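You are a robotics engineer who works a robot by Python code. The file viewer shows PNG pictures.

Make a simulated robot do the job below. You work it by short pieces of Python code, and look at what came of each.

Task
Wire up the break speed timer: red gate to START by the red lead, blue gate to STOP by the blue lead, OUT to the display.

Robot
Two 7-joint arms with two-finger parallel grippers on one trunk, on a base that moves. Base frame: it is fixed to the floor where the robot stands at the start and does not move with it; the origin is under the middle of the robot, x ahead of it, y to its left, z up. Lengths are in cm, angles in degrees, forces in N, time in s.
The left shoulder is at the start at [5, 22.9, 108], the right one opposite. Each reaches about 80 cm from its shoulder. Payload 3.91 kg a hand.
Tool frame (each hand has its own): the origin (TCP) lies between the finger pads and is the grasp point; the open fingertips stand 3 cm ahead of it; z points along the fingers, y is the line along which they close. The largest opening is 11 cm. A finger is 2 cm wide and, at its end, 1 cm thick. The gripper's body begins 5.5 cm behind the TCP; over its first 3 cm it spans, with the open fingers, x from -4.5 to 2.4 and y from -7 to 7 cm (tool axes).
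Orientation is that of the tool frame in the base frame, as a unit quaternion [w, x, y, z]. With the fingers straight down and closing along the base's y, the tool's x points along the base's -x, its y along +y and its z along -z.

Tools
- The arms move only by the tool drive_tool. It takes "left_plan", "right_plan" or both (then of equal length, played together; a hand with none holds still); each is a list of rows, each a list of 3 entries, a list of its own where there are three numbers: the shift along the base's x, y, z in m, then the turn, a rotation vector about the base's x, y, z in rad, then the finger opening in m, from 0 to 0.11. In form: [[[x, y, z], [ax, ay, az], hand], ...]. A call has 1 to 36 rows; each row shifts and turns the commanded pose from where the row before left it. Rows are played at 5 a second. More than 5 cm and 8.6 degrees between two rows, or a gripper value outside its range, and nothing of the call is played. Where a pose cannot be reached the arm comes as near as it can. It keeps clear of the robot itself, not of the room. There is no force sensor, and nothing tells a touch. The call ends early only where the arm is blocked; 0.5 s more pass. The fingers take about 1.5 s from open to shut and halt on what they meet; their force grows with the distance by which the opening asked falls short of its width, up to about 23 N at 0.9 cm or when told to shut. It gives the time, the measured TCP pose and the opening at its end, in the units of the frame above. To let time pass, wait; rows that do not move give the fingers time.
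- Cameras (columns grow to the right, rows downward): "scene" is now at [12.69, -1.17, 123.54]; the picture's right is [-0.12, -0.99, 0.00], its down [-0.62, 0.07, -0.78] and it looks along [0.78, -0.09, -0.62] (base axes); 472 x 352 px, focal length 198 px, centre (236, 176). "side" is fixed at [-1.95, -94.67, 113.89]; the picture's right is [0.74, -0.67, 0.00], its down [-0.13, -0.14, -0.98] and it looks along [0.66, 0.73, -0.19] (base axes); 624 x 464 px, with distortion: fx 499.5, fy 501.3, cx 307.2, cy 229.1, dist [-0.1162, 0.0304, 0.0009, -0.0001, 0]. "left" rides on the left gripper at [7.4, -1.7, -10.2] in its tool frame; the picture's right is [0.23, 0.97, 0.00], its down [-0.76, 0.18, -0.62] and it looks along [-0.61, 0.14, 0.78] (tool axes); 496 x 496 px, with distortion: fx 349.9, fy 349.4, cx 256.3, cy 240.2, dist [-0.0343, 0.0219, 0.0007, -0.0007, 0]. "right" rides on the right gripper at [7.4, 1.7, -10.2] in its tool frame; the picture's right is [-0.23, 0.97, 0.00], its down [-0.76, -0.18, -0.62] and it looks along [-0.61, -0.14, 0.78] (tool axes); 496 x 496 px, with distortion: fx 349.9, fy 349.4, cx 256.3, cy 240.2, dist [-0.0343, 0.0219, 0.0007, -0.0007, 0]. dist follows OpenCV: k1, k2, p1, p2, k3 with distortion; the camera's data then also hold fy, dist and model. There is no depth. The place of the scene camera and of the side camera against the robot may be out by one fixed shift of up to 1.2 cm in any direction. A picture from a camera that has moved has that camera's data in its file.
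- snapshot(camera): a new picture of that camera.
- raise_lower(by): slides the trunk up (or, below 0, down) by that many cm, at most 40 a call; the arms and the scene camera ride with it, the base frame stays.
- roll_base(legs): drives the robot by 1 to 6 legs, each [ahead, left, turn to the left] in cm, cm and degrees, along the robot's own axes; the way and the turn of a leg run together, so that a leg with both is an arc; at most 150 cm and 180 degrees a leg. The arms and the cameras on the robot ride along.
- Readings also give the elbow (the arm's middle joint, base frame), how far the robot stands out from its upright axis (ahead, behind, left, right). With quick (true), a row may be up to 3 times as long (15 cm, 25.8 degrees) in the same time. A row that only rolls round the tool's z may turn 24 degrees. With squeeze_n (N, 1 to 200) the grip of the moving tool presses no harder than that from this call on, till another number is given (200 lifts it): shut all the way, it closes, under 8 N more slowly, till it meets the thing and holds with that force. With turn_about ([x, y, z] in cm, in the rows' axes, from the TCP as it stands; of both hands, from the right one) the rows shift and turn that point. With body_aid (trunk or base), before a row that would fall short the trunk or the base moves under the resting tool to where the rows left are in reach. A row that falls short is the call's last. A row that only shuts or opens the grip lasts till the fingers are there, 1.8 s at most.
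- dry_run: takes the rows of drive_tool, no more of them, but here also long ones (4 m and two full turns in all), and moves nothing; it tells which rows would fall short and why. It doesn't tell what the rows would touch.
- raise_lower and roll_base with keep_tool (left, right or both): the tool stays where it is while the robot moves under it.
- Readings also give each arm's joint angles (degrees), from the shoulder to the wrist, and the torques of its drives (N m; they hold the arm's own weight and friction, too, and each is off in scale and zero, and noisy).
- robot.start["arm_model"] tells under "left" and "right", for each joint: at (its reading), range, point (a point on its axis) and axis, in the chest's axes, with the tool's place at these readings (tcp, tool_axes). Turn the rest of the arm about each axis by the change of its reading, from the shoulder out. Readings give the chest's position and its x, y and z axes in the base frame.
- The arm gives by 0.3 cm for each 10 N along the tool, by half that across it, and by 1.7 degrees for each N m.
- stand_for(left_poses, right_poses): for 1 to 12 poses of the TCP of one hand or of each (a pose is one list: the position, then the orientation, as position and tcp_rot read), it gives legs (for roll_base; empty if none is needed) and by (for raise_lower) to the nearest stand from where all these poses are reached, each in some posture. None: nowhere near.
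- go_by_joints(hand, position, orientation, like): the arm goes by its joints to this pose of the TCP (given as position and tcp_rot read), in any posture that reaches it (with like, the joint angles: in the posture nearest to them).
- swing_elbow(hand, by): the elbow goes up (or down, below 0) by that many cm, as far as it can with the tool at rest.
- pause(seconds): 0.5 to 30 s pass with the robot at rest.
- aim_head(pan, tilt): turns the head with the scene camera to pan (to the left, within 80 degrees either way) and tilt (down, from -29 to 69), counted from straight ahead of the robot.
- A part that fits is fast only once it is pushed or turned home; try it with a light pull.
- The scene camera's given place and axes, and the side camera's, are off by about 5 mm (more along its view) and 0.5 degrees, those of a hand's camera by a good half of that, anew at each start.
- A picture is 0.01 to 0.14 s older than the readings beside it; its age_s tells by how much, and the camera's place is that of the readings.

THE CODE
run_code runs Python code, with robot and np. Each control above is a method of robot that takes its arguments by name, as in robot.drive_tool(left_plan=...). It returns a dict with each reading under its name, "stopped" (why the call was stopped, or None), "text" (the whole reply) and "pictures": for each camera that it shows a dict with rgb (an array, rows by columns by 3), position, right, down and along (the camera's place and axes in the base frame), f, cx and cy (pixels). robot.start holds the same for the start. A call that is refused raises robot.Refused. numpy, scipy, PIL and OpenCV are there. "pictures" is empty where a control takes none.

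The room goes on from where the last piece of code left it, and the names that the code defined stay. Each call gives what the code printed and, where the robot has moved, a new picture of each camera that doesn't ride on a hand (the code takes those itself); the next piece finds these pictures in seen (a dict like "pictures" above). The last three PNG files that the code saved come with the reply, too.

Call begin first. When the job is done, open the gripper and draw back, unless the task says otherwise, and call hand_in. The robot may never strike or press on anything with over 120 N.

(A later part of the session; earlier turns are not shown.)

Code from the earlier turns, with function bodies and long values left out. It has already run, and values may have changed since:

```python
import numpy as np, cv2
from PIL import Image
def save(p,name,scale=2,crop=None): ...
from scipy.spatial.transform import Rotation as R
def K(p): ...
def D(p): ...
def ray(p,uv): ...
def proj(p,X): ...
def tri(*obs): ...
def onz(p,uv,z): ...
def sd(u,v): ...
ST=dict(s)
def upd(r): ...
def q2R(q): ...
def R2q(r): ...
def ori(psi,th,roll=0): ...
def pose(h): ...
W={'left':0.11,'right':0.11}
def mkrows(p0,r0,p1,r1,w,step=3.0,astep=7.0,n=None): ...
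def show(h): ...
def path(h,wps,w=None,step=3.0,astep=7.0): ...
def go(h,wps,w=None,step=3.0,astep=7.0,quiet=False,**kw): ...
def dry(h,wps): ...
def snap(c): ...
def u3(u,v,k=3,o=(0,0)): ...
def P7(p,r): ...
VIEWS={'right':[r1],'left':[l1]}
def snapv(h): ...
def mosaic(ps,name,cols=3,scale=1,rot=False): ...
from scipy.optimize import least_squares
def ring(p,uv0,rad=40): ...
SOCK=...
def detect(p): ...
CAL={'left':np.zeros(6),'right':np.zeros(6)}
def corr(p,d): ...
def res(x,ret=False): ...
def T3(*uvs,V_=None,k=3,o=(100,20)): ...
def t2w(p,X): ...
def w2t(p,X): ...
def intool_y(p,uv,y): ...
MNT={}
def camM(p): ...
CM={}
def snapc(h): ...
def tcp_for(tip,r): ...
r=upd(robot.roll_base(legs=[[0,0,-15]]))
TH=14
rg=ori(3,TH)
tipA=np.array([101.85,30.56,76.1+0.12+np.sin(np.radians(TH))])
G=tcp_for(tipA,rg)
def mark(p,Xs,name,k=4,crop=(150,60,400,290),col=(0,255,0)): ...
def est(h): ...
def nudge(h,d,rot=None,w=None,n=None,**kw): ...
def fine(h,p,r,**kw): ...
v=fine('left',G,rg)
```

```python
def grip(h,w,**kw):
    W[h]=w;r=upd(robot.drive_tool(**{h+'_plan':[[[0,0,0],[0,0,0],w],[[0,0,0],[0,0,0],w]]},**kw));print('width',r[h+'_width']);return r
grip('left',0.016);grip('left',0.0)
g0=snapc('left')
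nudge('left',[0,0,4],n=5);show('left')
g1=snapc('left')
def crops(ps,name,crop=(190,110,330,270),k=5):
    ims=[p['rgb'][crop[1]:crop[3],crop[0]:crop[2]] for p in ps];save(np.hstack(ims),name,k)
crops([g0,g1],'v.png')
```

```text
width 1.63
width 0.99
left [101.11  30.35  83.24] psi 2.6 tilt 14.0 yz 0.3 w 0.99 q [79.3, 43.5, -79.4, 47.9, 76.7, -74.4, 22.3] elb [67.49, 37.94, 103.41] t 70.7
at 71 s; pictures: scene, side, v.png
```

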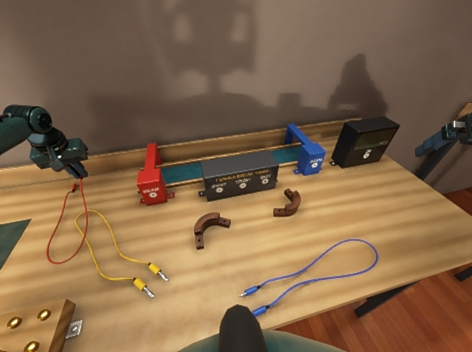

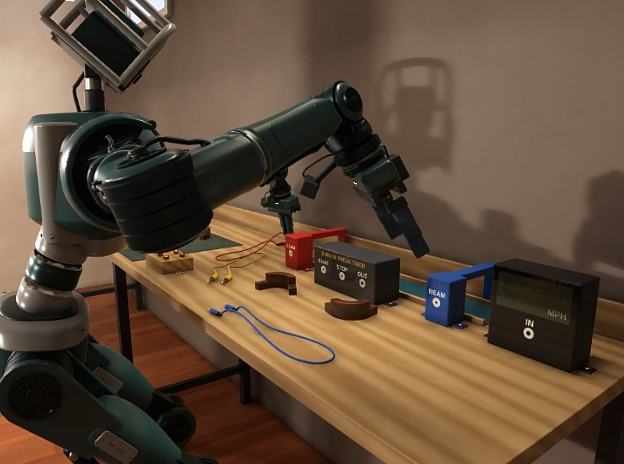

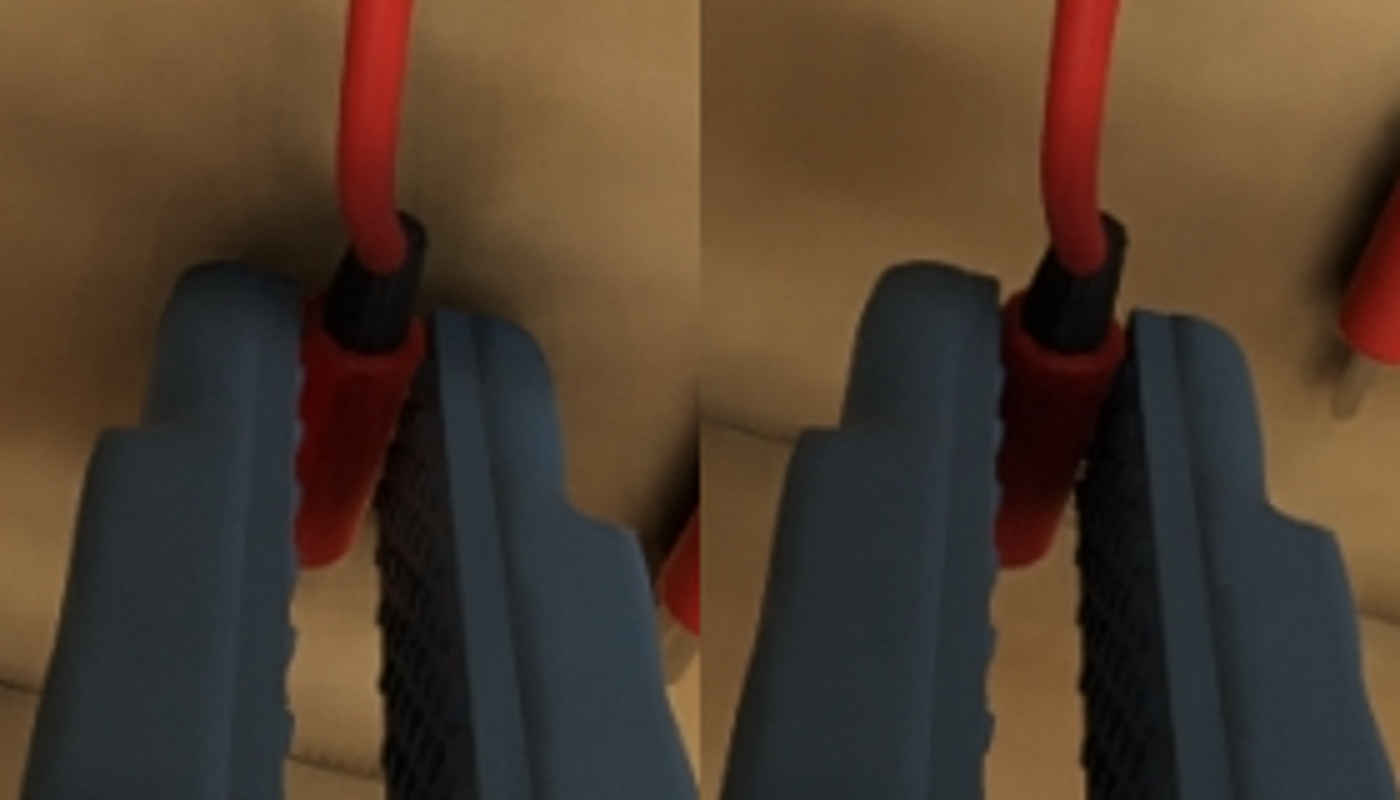

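```python
PSI=-5.9;AX=np.array([np.cos(np.radians(PSI)),np.sin(np.radians(PSI)),0]);LAT=np.array([-AX[1],AX[0],0]);UP=np.array([0,0,1.])
tip_t=w2t(g0,[104.62,30.68,76.68]);print(tip_t);tip_t[1]=-0.05
ri=ori(PSI,TH)
def tcp_tip(X,r): return np.array(X)-r.apply(tip_t)
pre=tcp_tip(SOCK['RED']-2.0*AX,ri);print(pre)
wp=[([97,28,88],ori(0,TH)),([86,21,89],ri),([80.5,14,87],ri),(pre,ri)]
dry('left',wp)
go('left',wp,step=1.5)
upd(robot.aim_head(pan=22,tilt=48))
v=snapc('left');mark(v,[SOCK['RED'],t2w(v,tip_t)],'v.png')
def look(h,X,psi,th,dist,elev):
    r=ori(psi,th); a=np.radians(psi);e=np.radians(elev)
    c=np.array(X)-dist*np.array([np.cos(a)*np.cos(e),np.sin(a)*np.cos(e),-np.sin(e)])
    return c-r.apply(CM[h][0]),r
for psi in (45,60,70):
    p,r_=look('right',SOCK['RED'],psi,55,27,18);print(psi,p);dry('right',[([55,-25,98],ori(10,45)),(p+[0,0,6],r_),(p,r_)])
```

```text
[-2.83781404 -0.05187498  3.41565196]
[79.72497309 10.55754034 83.22895235]
every row is in reach
left [79.82 10.61 83.34] psi -5.8 tilt 13.9 yz -0.2 w 0.99 q [77.4, 47.5, -85.2, 109.4, 67.4, -84.0, 71.9] elb [66.91, 39.95, 102.7] t 76.0
45 [77.42550981 -0.32085518 88.9703034 ]
right hand would fall short: row 1, 2 (row 1: joint 4 at its end (1 is at the shoulder); short by 11.3 cm and 21.0 degrees; another posture of the arm reaches the last pose; with body_aid the robot looks for a place from which the rows are in reach)
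60 [80.34702205 -2.00175476 88.9703034 ]
right hand would fall short: row 1, 2, 3 (row 1: joint 4 at its end (1 is at the shoulder); short by 11.3 cm and 21.0 degrees; another posture of the arm reaches the last pose; with body_aid the robot looks for a place from which the rows are in reach)
70 [82.49447852 -2.67530646 88.9703034 ]
right hand would fall short: row 1, 2, 3 (row 1: joint 4 at its end (1 is at the shoulder); short by 11.3 cm and 21.0 degrees; another posture of the arm reaches the last pose; with body_aid the robot looks for a place from which the rows are in reach)
at 77 s; pictures: scene, side, v.png
```

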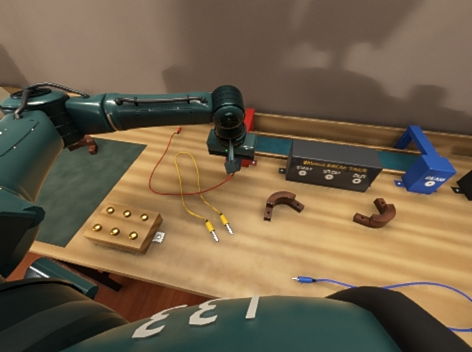

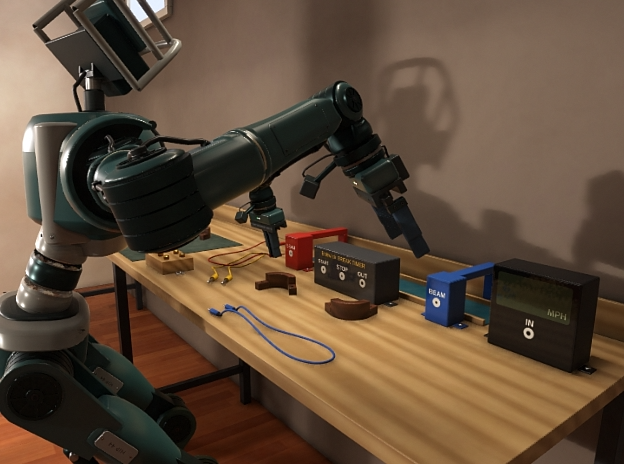

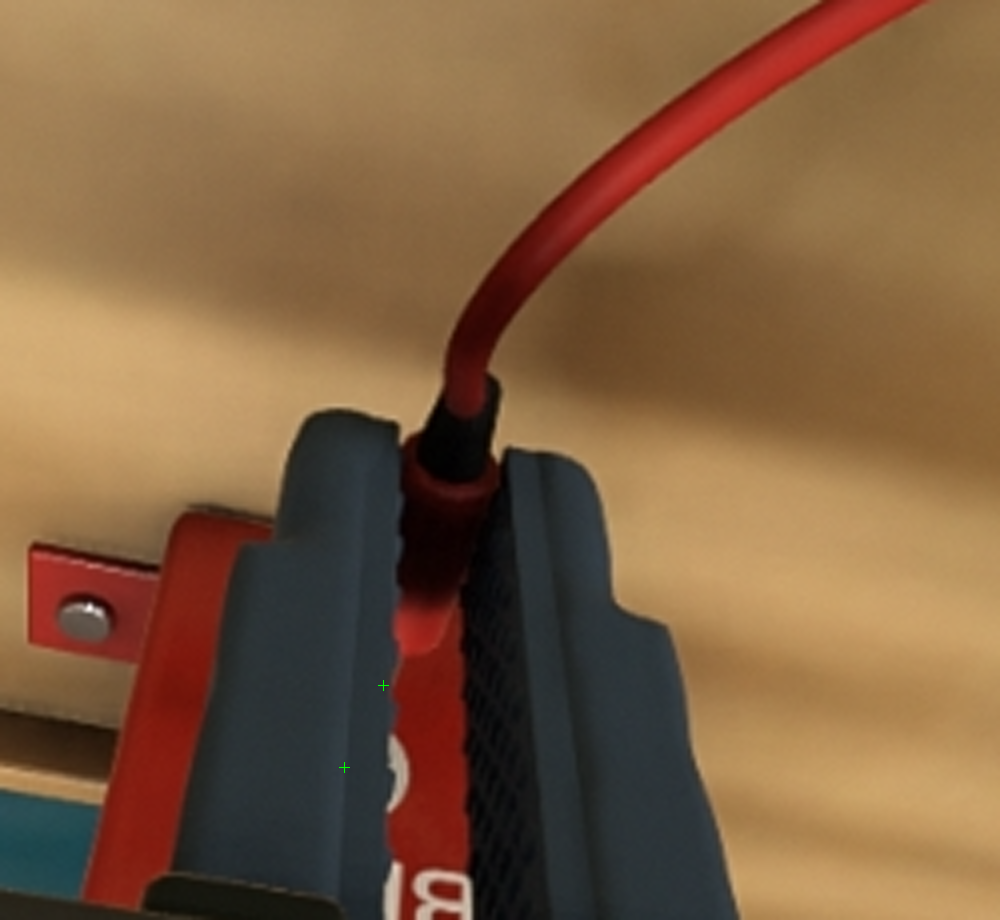

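```python
AM=robot.start['arm_model']
def fk(h,q,chest=None):
    m=AM[h];Rr=np.eye(3);t=np.zeros(3);pts=[]
    for i in range(7):
        p=np.array(m['point'][i]);a=np.array(m['axis'][i]);a=a/np.linalg.norm(a)
        pts.append(Rr@p+t)
        Ri=cv2.Rodrigues(a*np.radians(q[i]-m['at'][i]))[0]
        t=Rr@(p-Ri@p)+t;Rr=Rr@Ri
    C=np.array(ST['chest axes']).T if chest is None else chest[1];c=np.array(ST['chest position']) if chest is None else chest[0]
    return c+C@(Rr@np.array(m['tcp'])+t),C@Rr@np.array(m['tool_axes']).T,[c+C@p for p in pts]
for h in AM: print(fk(h,ST[h+'_joint angles'])[0],ST[h+'_position'])
def ik(h,P,r,q0=None,chest=None,n=12,seed=0):
    rg_=np.array(AM[h]['range']);mid=rg_.mean(1);hw=(rg_[:,1]-rg_[:,0])/2;M=r.as_matrix();rng=np.random.default_rng(seed);out=[]
    def rs(q):
        p,m,pts=fk(h,q,chest);return np.concatenate([p-P,np.degrees(cv2.Rodrigues(m@M.T)[0][:,0])*0.5,0.15*((q-mid)/hw)**3,[0.01*(pts[3][2]-104)]])
    starts=[np.clip(q0,rg_[:,0]+1,rg_[:,1]-1)] if q0 is not None else [np.array([90,45,-80,90,a,b_,c]) for a in(-90,0,90) for b_ in(-60,60) for c in(-100,100)]
    for q in starts:
        f_=least_squares(rs,q,bounds=(rg_[:,0],rg_[:,1]),max_nfev=60)
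        if np.linalg.norm(f_.fun[:6])<0.3 and all(np.abs(f_.x-o_).max()>10 for o_ in out): out.append(f_.x)
    return out
for psi,th,d,e in [(45,55,33,18),(60,55,33,18),(70,55,35,20)]:
    p,r_=look('right',SOCK['RED'],psi,th,d,e);print(psi,p.round(1))
    for q in ik('right',p,r_): print('  ',q.round(),'elbow',fk('right',q)[2][3].round(),'wrist',fk('right',q)[2][5].round())
show('right')
```

```text
[79.91535979 10.72077298 83.31024694] [79.83, 10.66, 83.38]
[ 55.53742324 -49.90436993 100.09608458] [55.47, -49.94, 100.01]
45 [73.4 -4.4 90.8]
   [  85.   36.  -95.  117. -130.   36. -140.] elbow [ 49. -42. 105.] wrist [ 62. -15. 102.]
   [ 80.  36. -90. 117.  51. -39.  36.] elbow [ 49. -42. 103.] wrist [ 62. -15. 102.]
   [ 68.  35. -77. 117.  52. -47.  27.] elbow [ 48. -41.  98.] wrist [ 62. -15. 102.]
   [ 124.   16. -141.  117.  163.   18.  -42.] elbow [ 51. -33. 123.] wrist [ 62. -15. 102.]
60 [77.5 -6.9 90.8]
   [ 84.  36. -93. 100. -80.  31. 161.] elbow [ 49. -42. 105.] wrist [ 70. -20. 102.]
   [ 117.   21. -138.  100. -147.  -13. -108.] elbow [ 51. -36. 120.] wrist [ 70. -20. 102.]
   [ 75.  35. -81. 100.  93. -38. -18.] elbow [ 49. -42. 101.] wrist [ 70. -20. 102.]
70 [80.  -9.5 92.6]
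   [ 116.   21. -138.   87. -164.  -32.  -98.] elbow [ 52. -36. 119.] wrist [ 75. -24. 103.]
   [ 84.  33. -88.  87. -57.  44. 132.] elbow [ 50. -41. 105.] wrist [ 75. -24. 104.]
   [ 74.  32. -73.  87. 110. -52. -43.] elbow [ 50. -40. 100.] wrist [ 75. -24. 103.]
right [ 55.47 -49.94 100.01] psi -34.9 tilt 30.2 yz 0.0 w 10.98 q [113.4, 94.7, -93.8, 122.0, -103.3, 86.6, -134.1] elb [19.34, -48.84, 107.37] t 77.3
at 77 s; pictures: none, as the robot has not moved
```

```python
go('right',[([62,-45,106],ori(-30,40))])
pt,rt=np.array([70,-32,104]),ori(15,50)
qs=ik('right',pt,rt,q0=[85,45,-85,110,70,-60,20]);print(qs)
r=upd(robot.go_by_joints(hand='right',position=list(map(float,pt)),orientation=R2q(rt),like=list(map(float,qs[0]))));show('right')
p,r_=look('right',SOCK['RED'],55,55,32,18)
dry('right',[(p+[-2,-4,6],r_),(p,r_)])
go('right',[(p+[-2,-4,6],r_),(p,r_)])
w=snapc('right');v=snapc('left')
def around(p,X,name,Xs=(),half=50,k=8):
    u=proj(p,X).round().astype(int);x0=int(np.clip(u[0]-half,0,496-2*half));y0=int(np.clip(u[1]-half,0,496-2*half));c=(x0,y0,x0+2*half,y0+2*half);mark(p,Xs,name,k,c);return c
save(w,'w.png');print(around(w,SOCK['RED']-1.5*AX,'z.png',[SOCK['RED'],t2w(v,tip_t)]))
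```

```text
right [ 62.14 -44.93 106.  ] psi -29.9 tilt 40.1 yz -0.2 w 10.98 q [114.5, 81.8, -89.3, 121.5, -106.4, 85.7, -127.2] elb [25.54, -49.99, 110.3] t 79.2
[array([ 86.33693319,  72.72899483, -68.19649404, 120.95614872,
        81.56216163, -58.99785179,  21.68872978])]
right [ 69.91 -32.08 104.07] psi 15.0 tilt 50.0 yz -0.2 w 10.98 q [88.6, 72.2, -69.1, 120.3, 82.5, -60.0, 21.5] elb [31.19, -49.99, 106.92] t 84.0
every row is in reach
right [76.7  -5.38 90.4 ] psi 55.1 tilt 55.1 yz -0.1 w 10.98 q [72.2, 34.0, -79.7, 104.7, 77.2, -38.8, -1.7] elb [48.58, -41.33, 99.44] t 86.8
(247, 43, 347, 143)
at 87 s; pictures: scene, side, w.png, z.png
```

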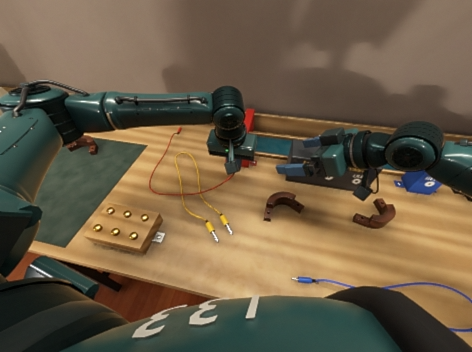

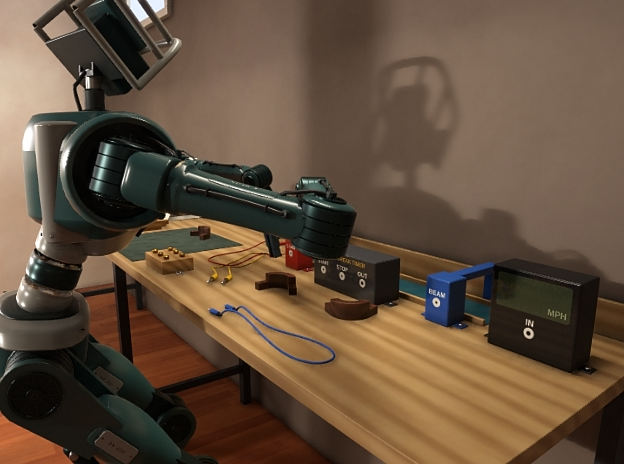

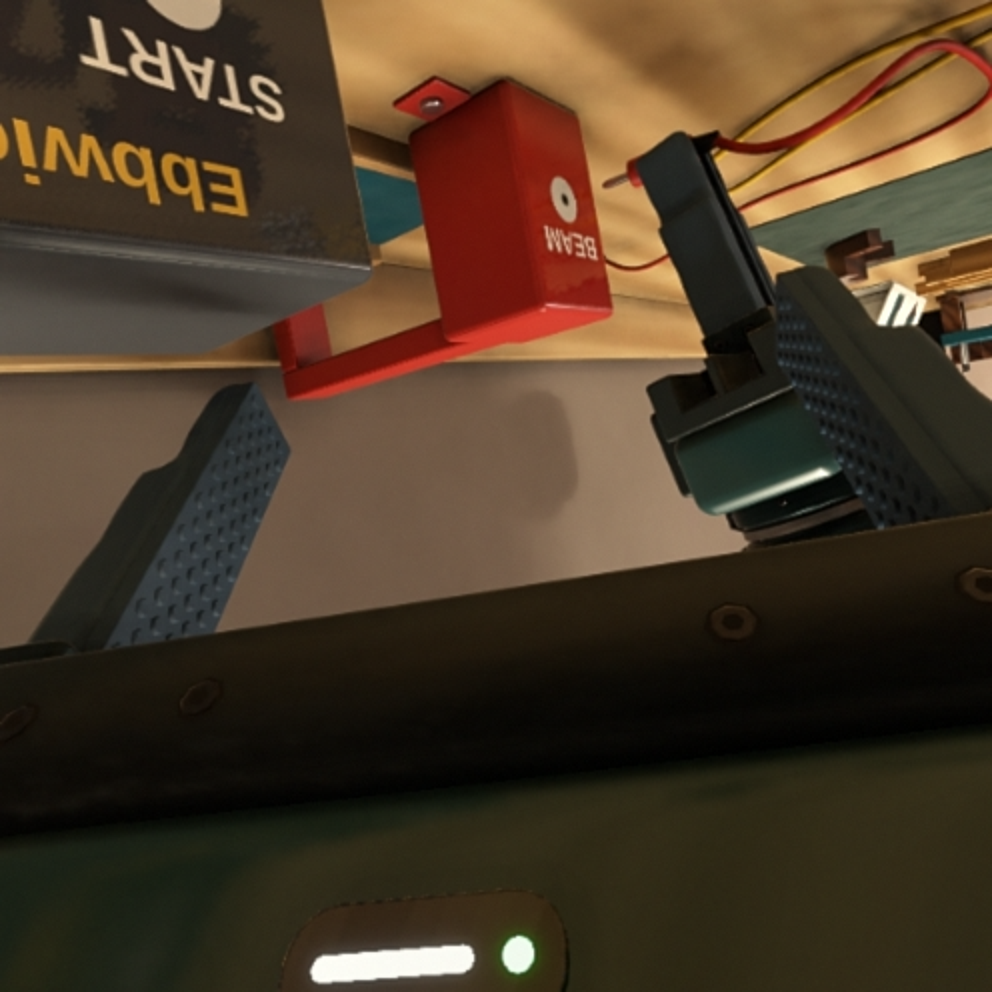

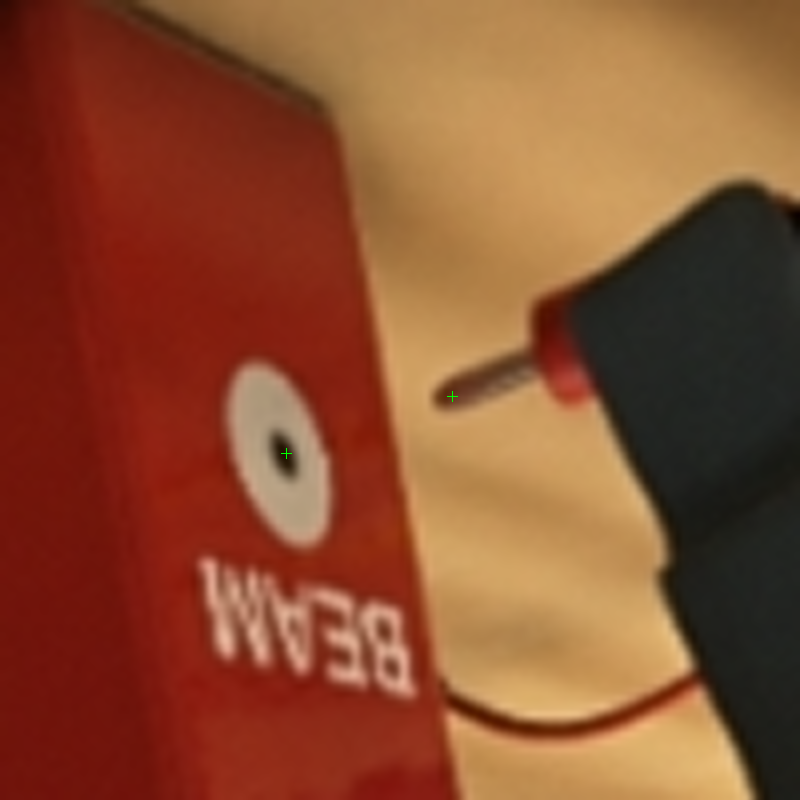

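```python
def circ(C,ax,r,n=40):
    ax=np.array(ax,float);a=np.cross(UP,ax);a/=np.linalg.norm(a);b_=np.cross(ax,a);t=np.linspace(0,2*np.pi,n,endpoint=False)
    return np.array(C)+r*(np.outer(np.cos(t),a)+np.outer(np.sin(t),b_))
def overlay(p,X,pts,half=45,k=8):
    u=proj(p,X).round().astype(int);x0=int(np.clip(u[0]-half,0,496-2*half));y0=int(np.clip(u[1]-half,0,496-2*half))
    im=cv2.resize(np.ascontiguousarray(p['rgb'][y0:y0+2*half,x0:x0+2*half]),None,fx=k,fy=k,interpolation=cv2.INTER_CUBIC)
    if im.mean()<70: im=(255*(im/255.)**0.65).astype(np.uint8)
    for P_,col in pts:
        for u in np.atleast_2d(proj(p,P_)):
            u=(u-[x0,y0]+.5)*k-.5;cv2.circle(im,tuple(int(round(a)) for a in u),1,col,-1)
    p['crop']=(x0,y0,k);return im
PL=dict(pin=1.4,body=2.65,r=0.55)
def plugpts(v):
    T=t2w(v,tip_t);a=v['tool'][1].apply(ax_t)
    return np.vstack([T,circ(T-a*PL['pin'],a,PL['r'],24),circ(T-a*(PL['pin']+PL['body']),a,PL['r'],24)])
def check(h,o_,n,name='z.png'):
    global v,w
    v=snapc(h);w=snapc(o_);S=SOCK[n];T=t2w(v,tip_t);T2=v['read'][0]+v['read'][1].apply(tip_t)
    print('tip-sock (ax,lat,up) cam',np.round([(T-S)@a for a in(AX,LAT,UP)],2),'read',np.round([(T2-S)@a for a in(AX,LAT,UP)],2),'axis',np.degrees([v['tool'][1].apply(ax_t)@a for a in(LAT,UP)]).round(1),'w',ST[h+'_width'],'tq',ST[h+'_joint torques'])
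    pts=[(np.vstack([S,circ(S,AX,1.1)]),(0,255,0)),(plugpts(v),(0,255,255))]
    Image.fromarray(np.hstack([overlay(v,T-1.5*AX,pts),overlay(w,S-1.0*AX,pts)])).save(name)
ax_t=np.array([-np.cos(np.radians(TH)),0,np.sin(np.radians(TH))])
tip_t=tip_t+0.1*ax_t;PL['pin']=1.45
fine('left',tcp_tip(SOCK['RED']-0.5*AX,ri),ri)
check('left','right','RED')
```

```text
at [81.18 10.45 83.27] err [0.07 0.04 0.04] [0.2 0.1 0.1] tq [15.11, 0.29, 5.8, 1.32, -0.13, -0.01, 0.01]
tip-sock (ax,lat,up) cam [-0.45  0.1   0.01] read [-0.44  0.02  0.05] axis [ 0.1 -0.2] w 0.99 tq [15.11, 0.29, 5.8, 1.32, -0.13, -0.01, 0.01]
at 88 s; pictures: scene, side, z.png
```

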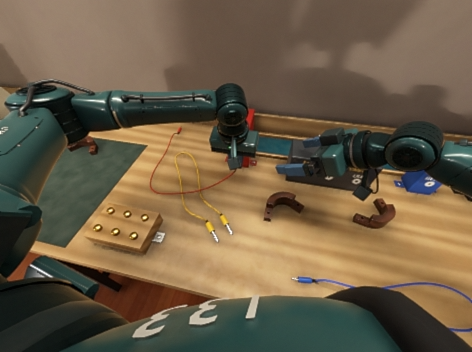

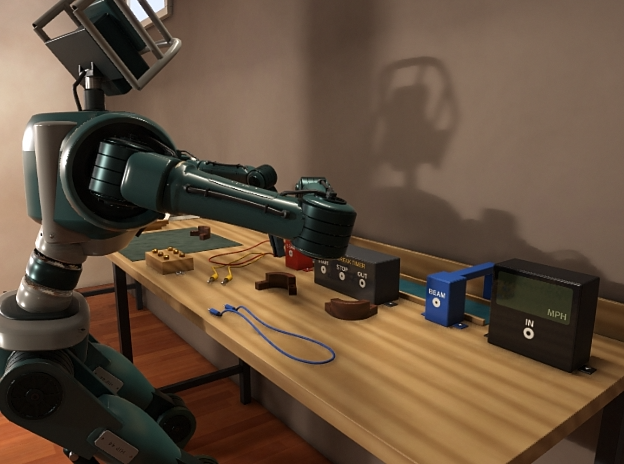

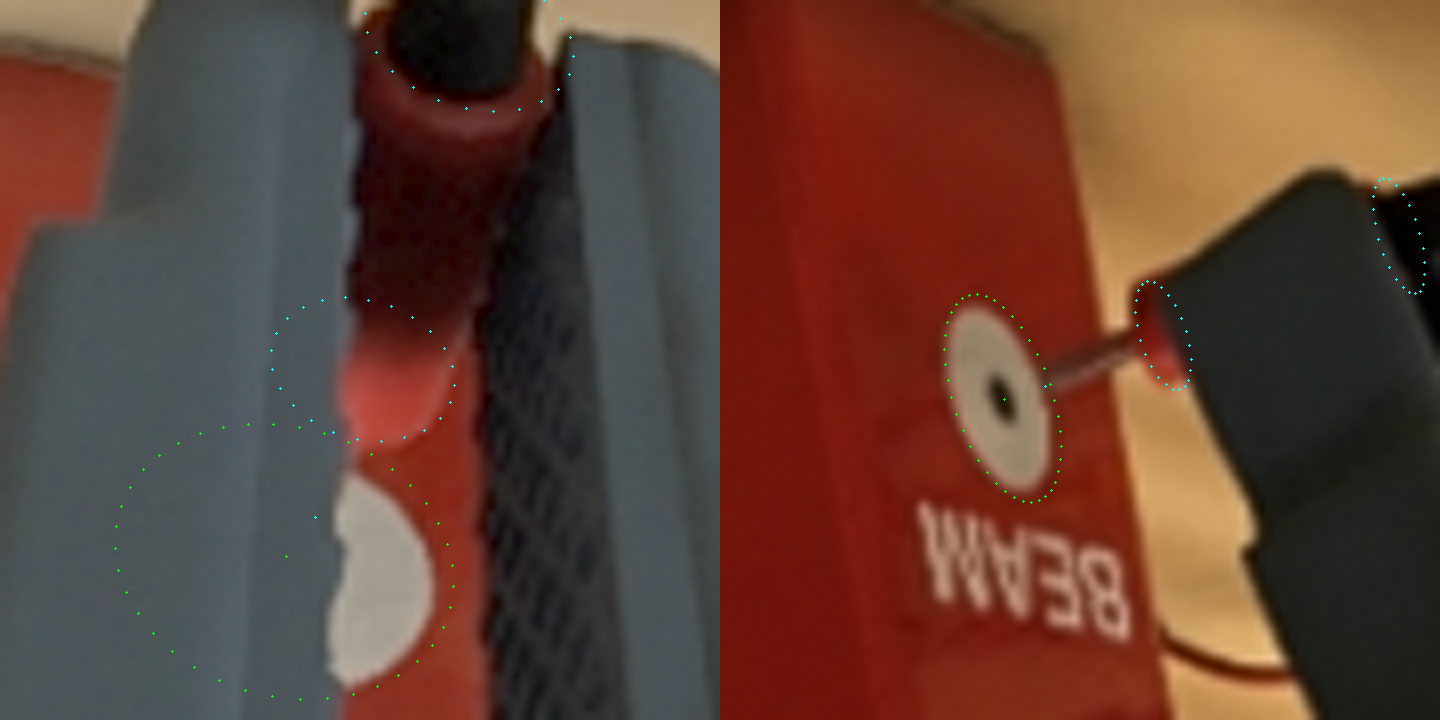

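```python
def check(h,o_,n,name='z.png'):
    global v,w
    v=snapc(h);w=snapc(o_);S=SOCK[n];T=t2w(v,tip_t);T2=v['read'][0]+v['read'][1].apply(tip_t)
    print('tip-sock (ax,lat,up) cam',np.round([(T-S)@a for a in(AX,LAT,UP)],2),'read',np.round([(T2-S)@a for a in(AX,LAT,UP)],2),'axis',np.degrees([v['tool'][1].apply(ax_t)@a for a in(LAT,UP)]).round(1),'w',ST[h+'_width'],'tq',ST[h+'_joint torques'])
    pts=[(np.vstack([S,circ(S,AX,1.0)]),(0,255,0)),(plugpts(v),(0,255,255))]
    Image.fromarray(np.hstack([overlay(v,T-1.5*AX,pts),overlay(w,S-1.0*AX,pts)])).save(name)
nudge('left',-0.05*LAT+0.2*AX,n=1);check('left','right','RED','z0.png')
nudge('left',0.7*AX,n=4);check('left','right','RED')
```

```text
tip-sock (ax,lat,up) cam [-0.33  0.01 -0.06] read [-0.31 -0.08 -0.  ] axis [ 0.2 -0.3] w 0.99 tq [15.01, 0.19, 6.08, 1.69, -0.15, 0.07, 0.02]
tip-sock (ax,lat,up) cam [ 0.18 -0.02  0.01] read [0.26 0.07 0.02] axis [ 0.3 -0.3] w 0.99 tq [15.07, -0.17, 6.3, 1.63, -0.25, 0.42, -0.02]
at 90 s; pictures: scene, side, z0.png, z.png
```

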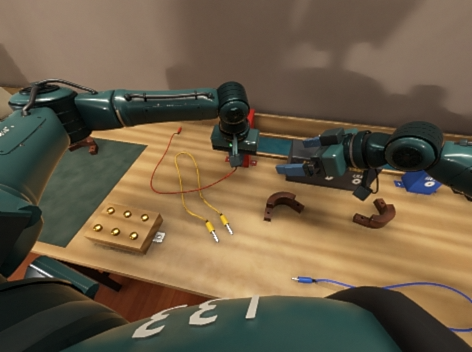

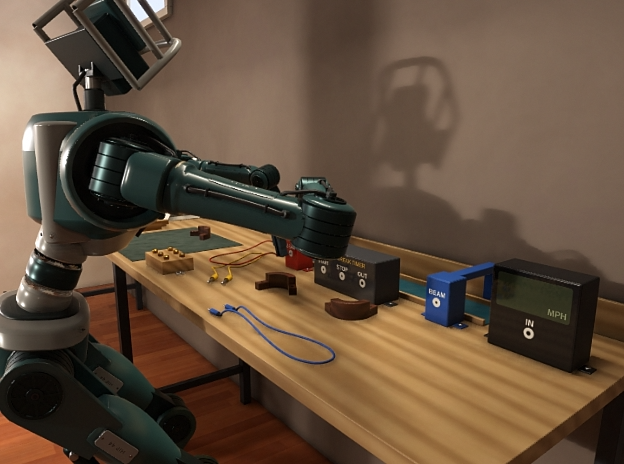

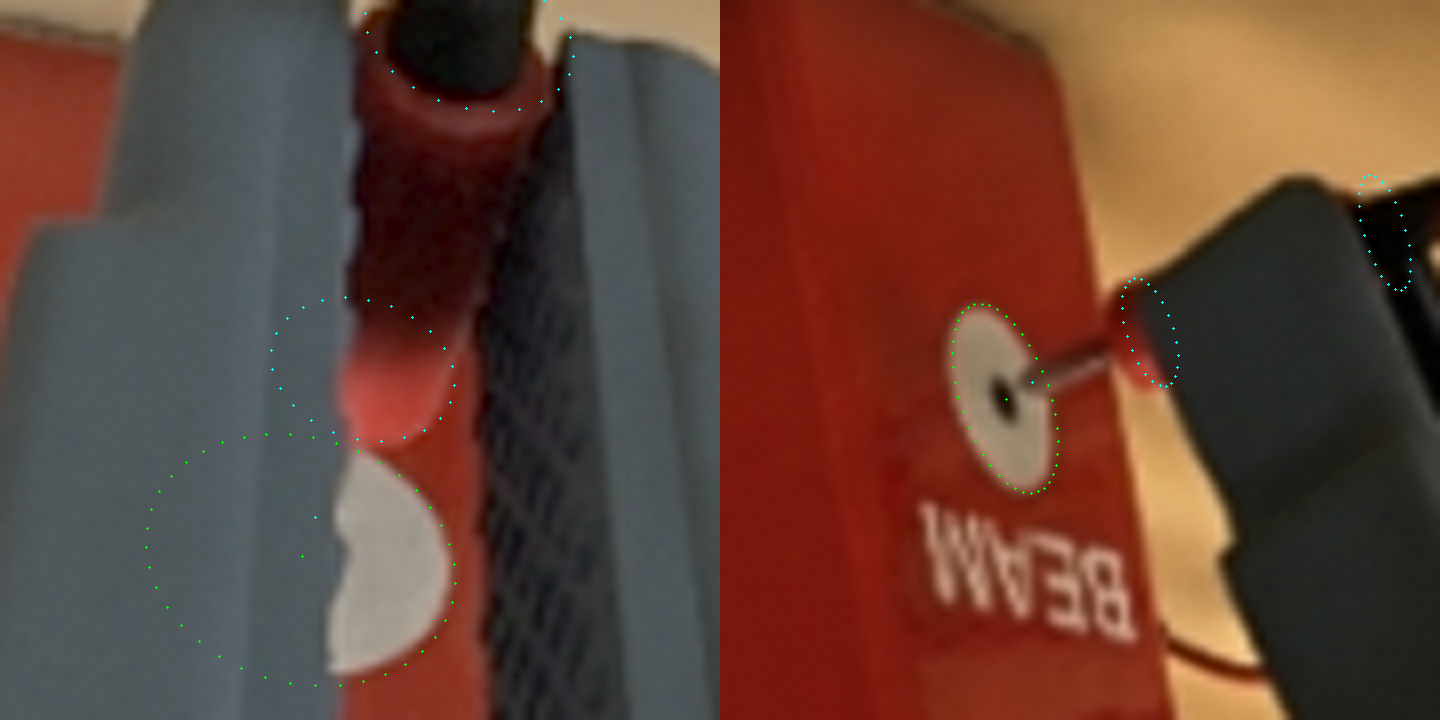

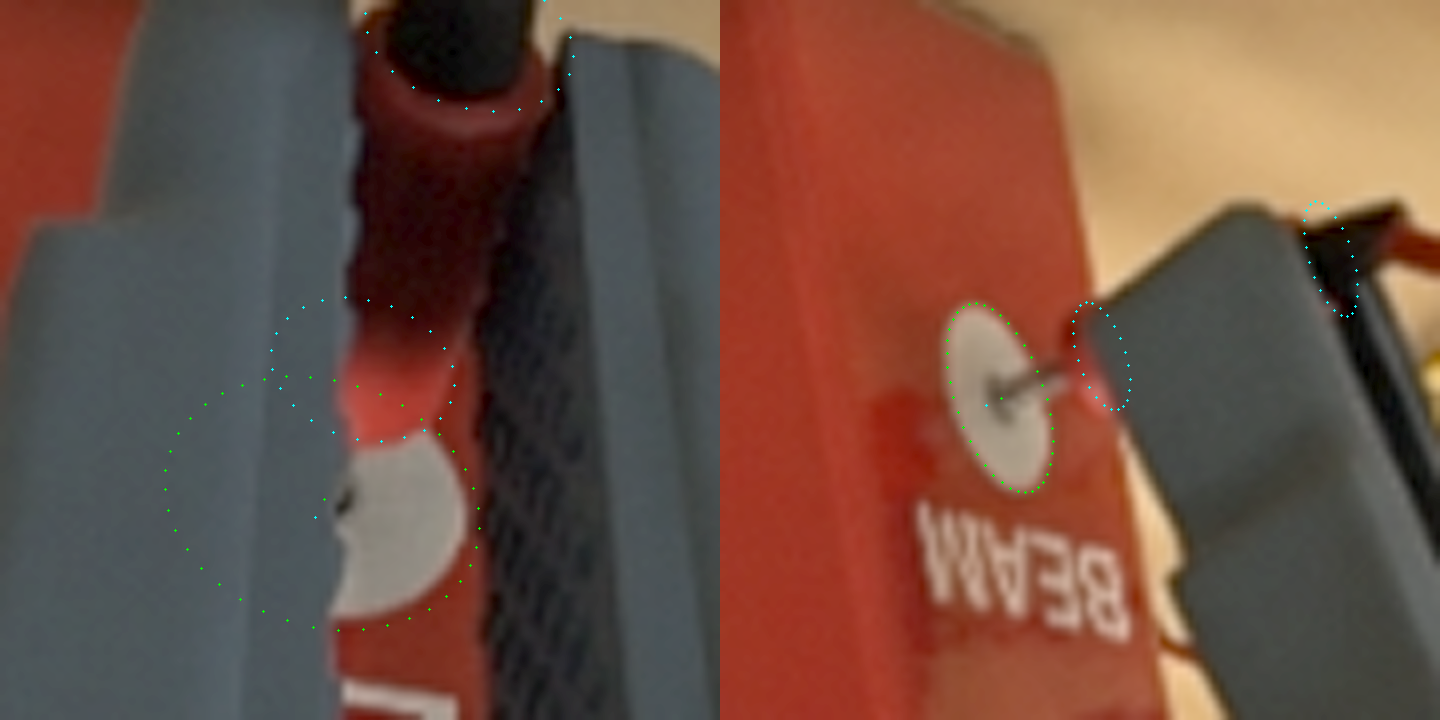

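```python
nudge('left',0.5*AX,n=3);check('left','right','RED','z0.png')
nudge('left',0.4*AX,n=3);check('left','right','RED')
```

```text
tip-sock (ax,lat,up) cam [0.7  0.01 0.09] read [ 0.8   0.06 -0.03] axis [ 0.2 -0.3] w 0.99 tq [15.03, -0.31, 6.49, 0.9, -0.62, 0.64, 0.03]
tip-sock (ax,lat,up) cam [ 0.79  0.09 -0.01] read [0.84 0.05 0.  ] axis [ 0.3 -0.6] w 0.99 tq [16.31, 0.44, 7.04, -0.08, -1.18, 1.09, -0.09]
at 91 s; pictures: scene, side, z0.png, z.png
```

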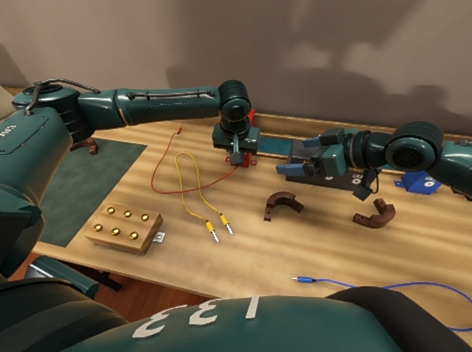

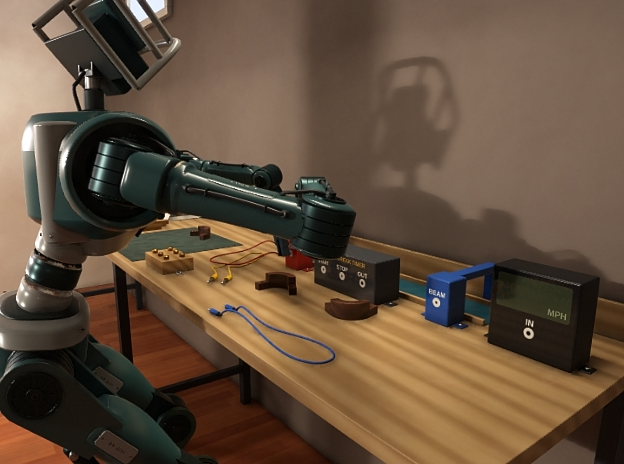

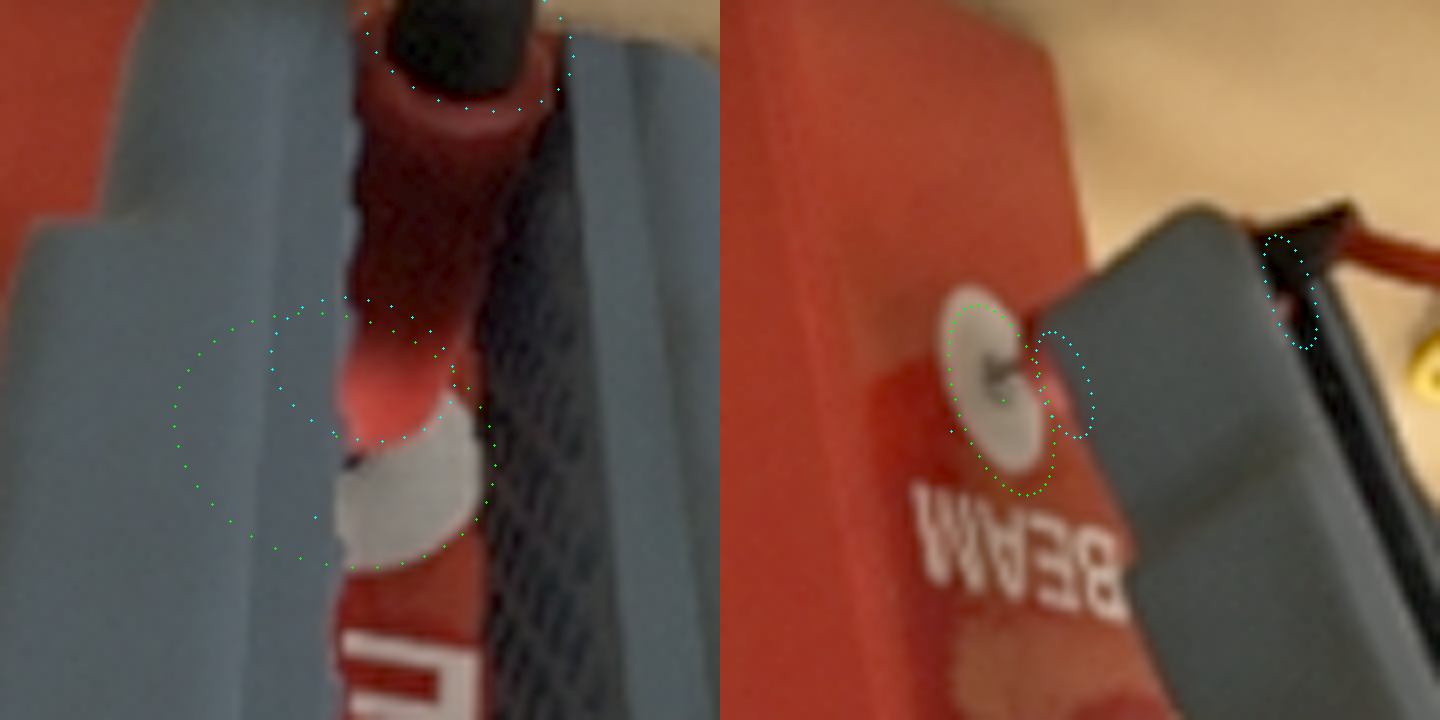

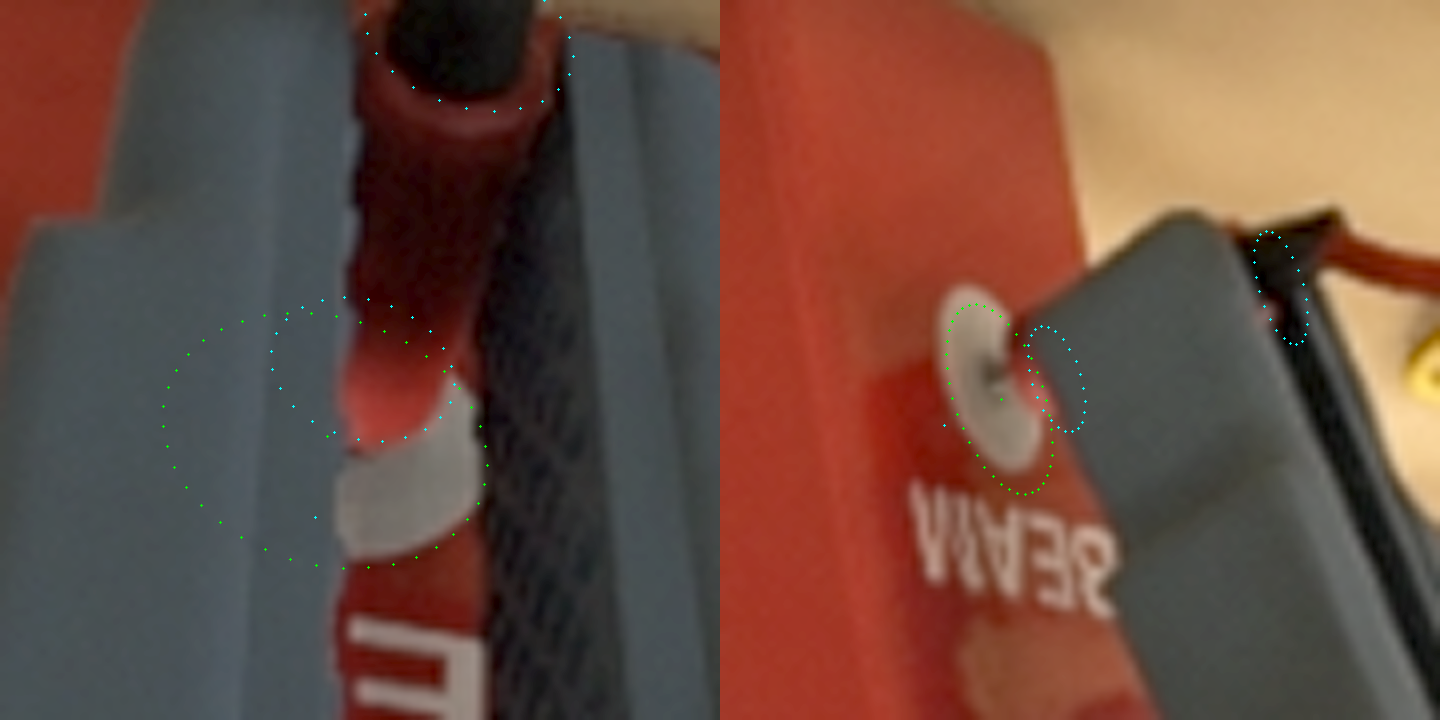

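```python
def jac(h,X):
    q=np.array(ST[h+'_joint angles'],float);p0,m0,_=fk(h,q);xl=m0.T@(X-p0);J=[]
    for i in range(7):
        q2=q.copy();q2[i]+=0.1;p,m,_=fk(h,q2);J.append((p+m@xl-X)/100/np.radians(0.1))
    return np.array(J)
def force(h,tq0):
    P,Rr=pose(h);J=jac(h,P+Rr.apply(tip_t));d=np.array(ST[h+'_joint torques'])-tq0
    wt=1/np.array([1,1,0.6,0.6,0.1,0.1,0.1])
    F=np.linalg.lstsq(J*wt[:,None],d*wt,rcond=None)[0]
    return np.round([F@a for a in(AX,LAT,UP)],1)
tq0=np.array([15.05,0.25,5.95,1.5,-0.13,0.03,0.01])
print(force('left',tq0))
for i in range(2):
    nudge('left',0.3*AX,n=2);check('left','right','RED',f'z{i}.png');print('F',force('left',tq0))
```

```text
[ 7.2 -2.6 -1.8]
tip-sock (ax,lat,up) cam [ 1.22  0.08 -0.02] read [ 1.19 -0.03  0.03] axis [ 0.3 -0.7] w 0.99 tq [16.83, -0.41, 6.9, 0.14, -1.3, 1.15, -0.07]
F [ 7.7 -2.6 -1.5]
tip-sock (ax,lat,up) cam [1.37 0.12 0.01] read [ 1.32  0.03 -0.04] axis [ 0.3 -0.7] w 0.99 tq [17.16, -0.48, 7.18, -0.08, -1.29, 1.18, -0.11]
F [ 7.6 -2.7 -1. ]
at 93 s; pictures: scene, side, z0.png, z1.png
```

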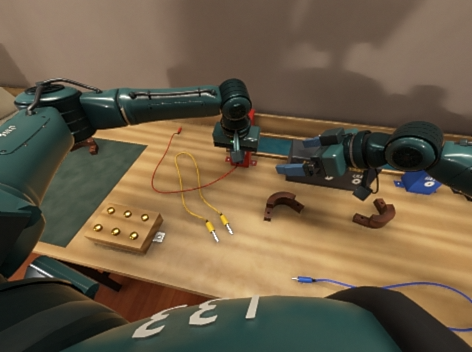

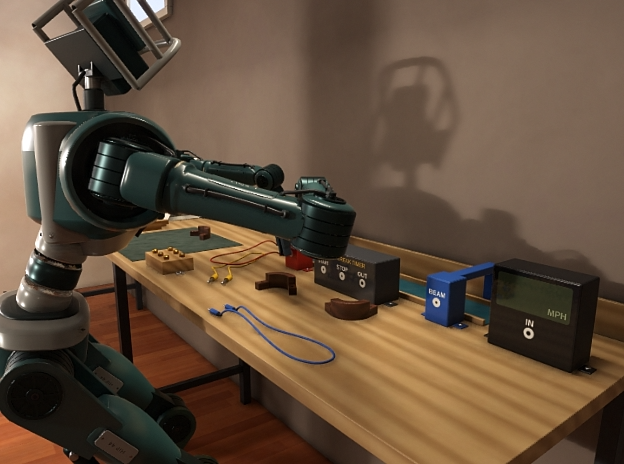

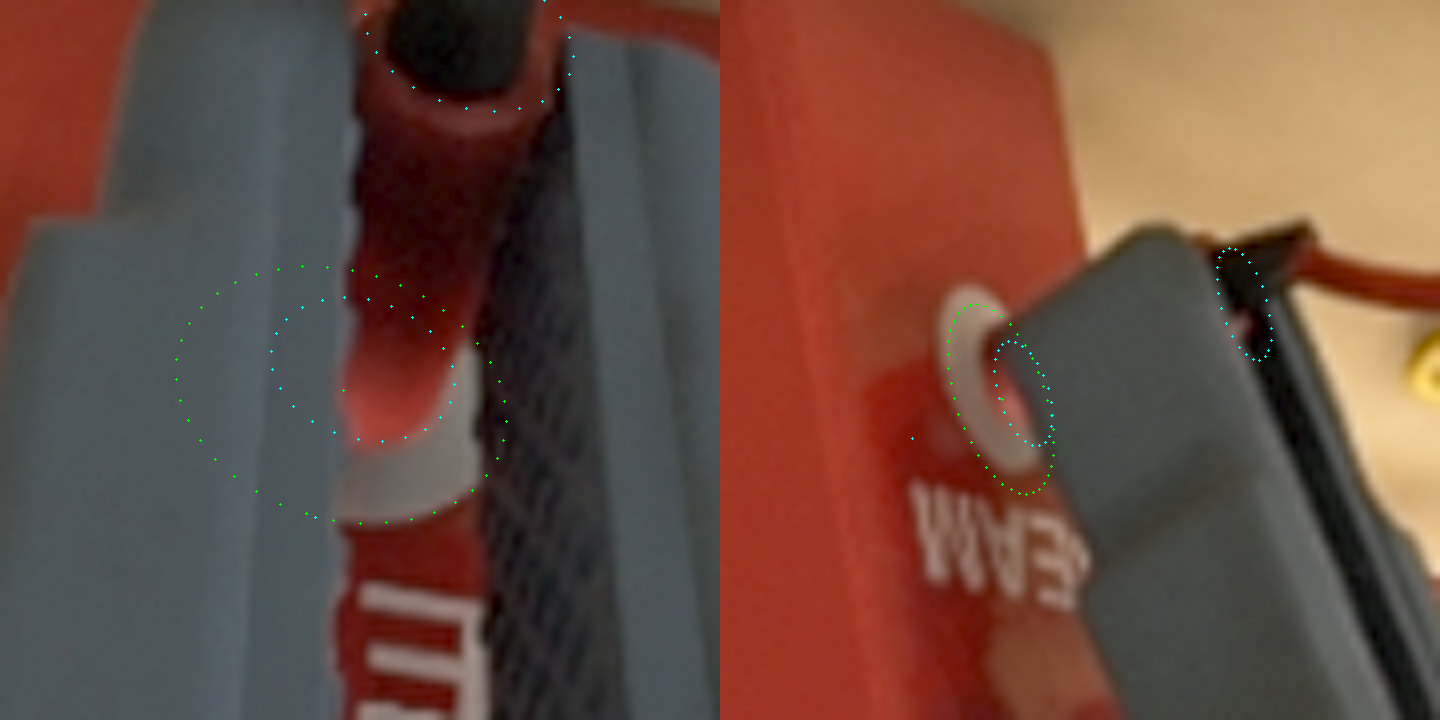

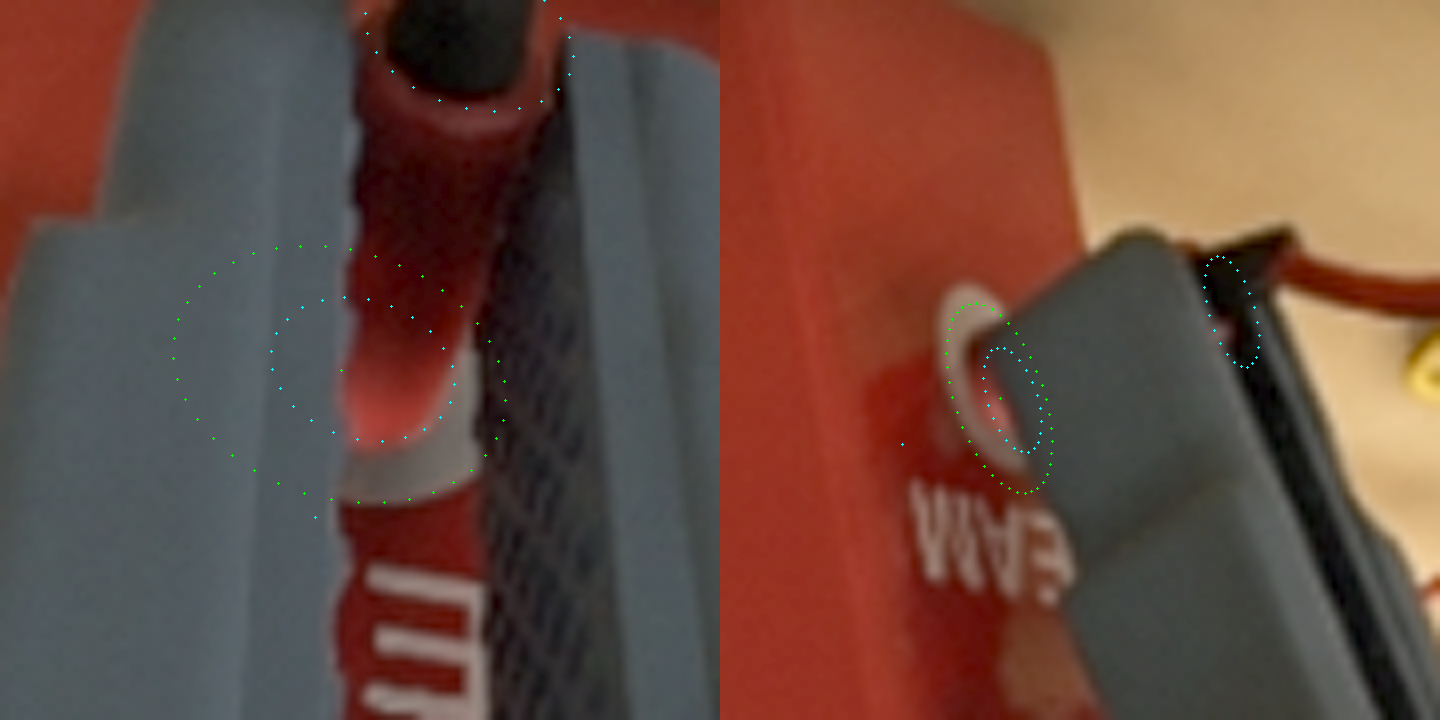

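```python
for i in range(3):
    nudge('left',0.22*AX,n=2);check('left','right','RED',f'z.png');F=force('left',tq0);print('F',F)
    if F[0]>12.5: break
```

```text
tip-sock (ax,lat,up) cam [1.29 0.06 0.06] read [ 1.32  0.03 -0.05] axis [ 0.2 -1. ] w 0.99 tq [18.72, -0.32, 7.96, -0.94, -2.01, 1.42, -0.11]
F [10.7 -2.4  0.1]
tip-sock (ax,lat,up) cam [ 1.23  0.01 -0.07] read [ 1.33  0.03 -0.09] axis [ 0.2 -1.7] w 1.0 tq [21.02, 0.22, 9.07, -2.14, -3.11, 2.04, -0.11]
F [16.3 -2.9  1. ]
at 94 s; pictures: scene, side, z.png
```

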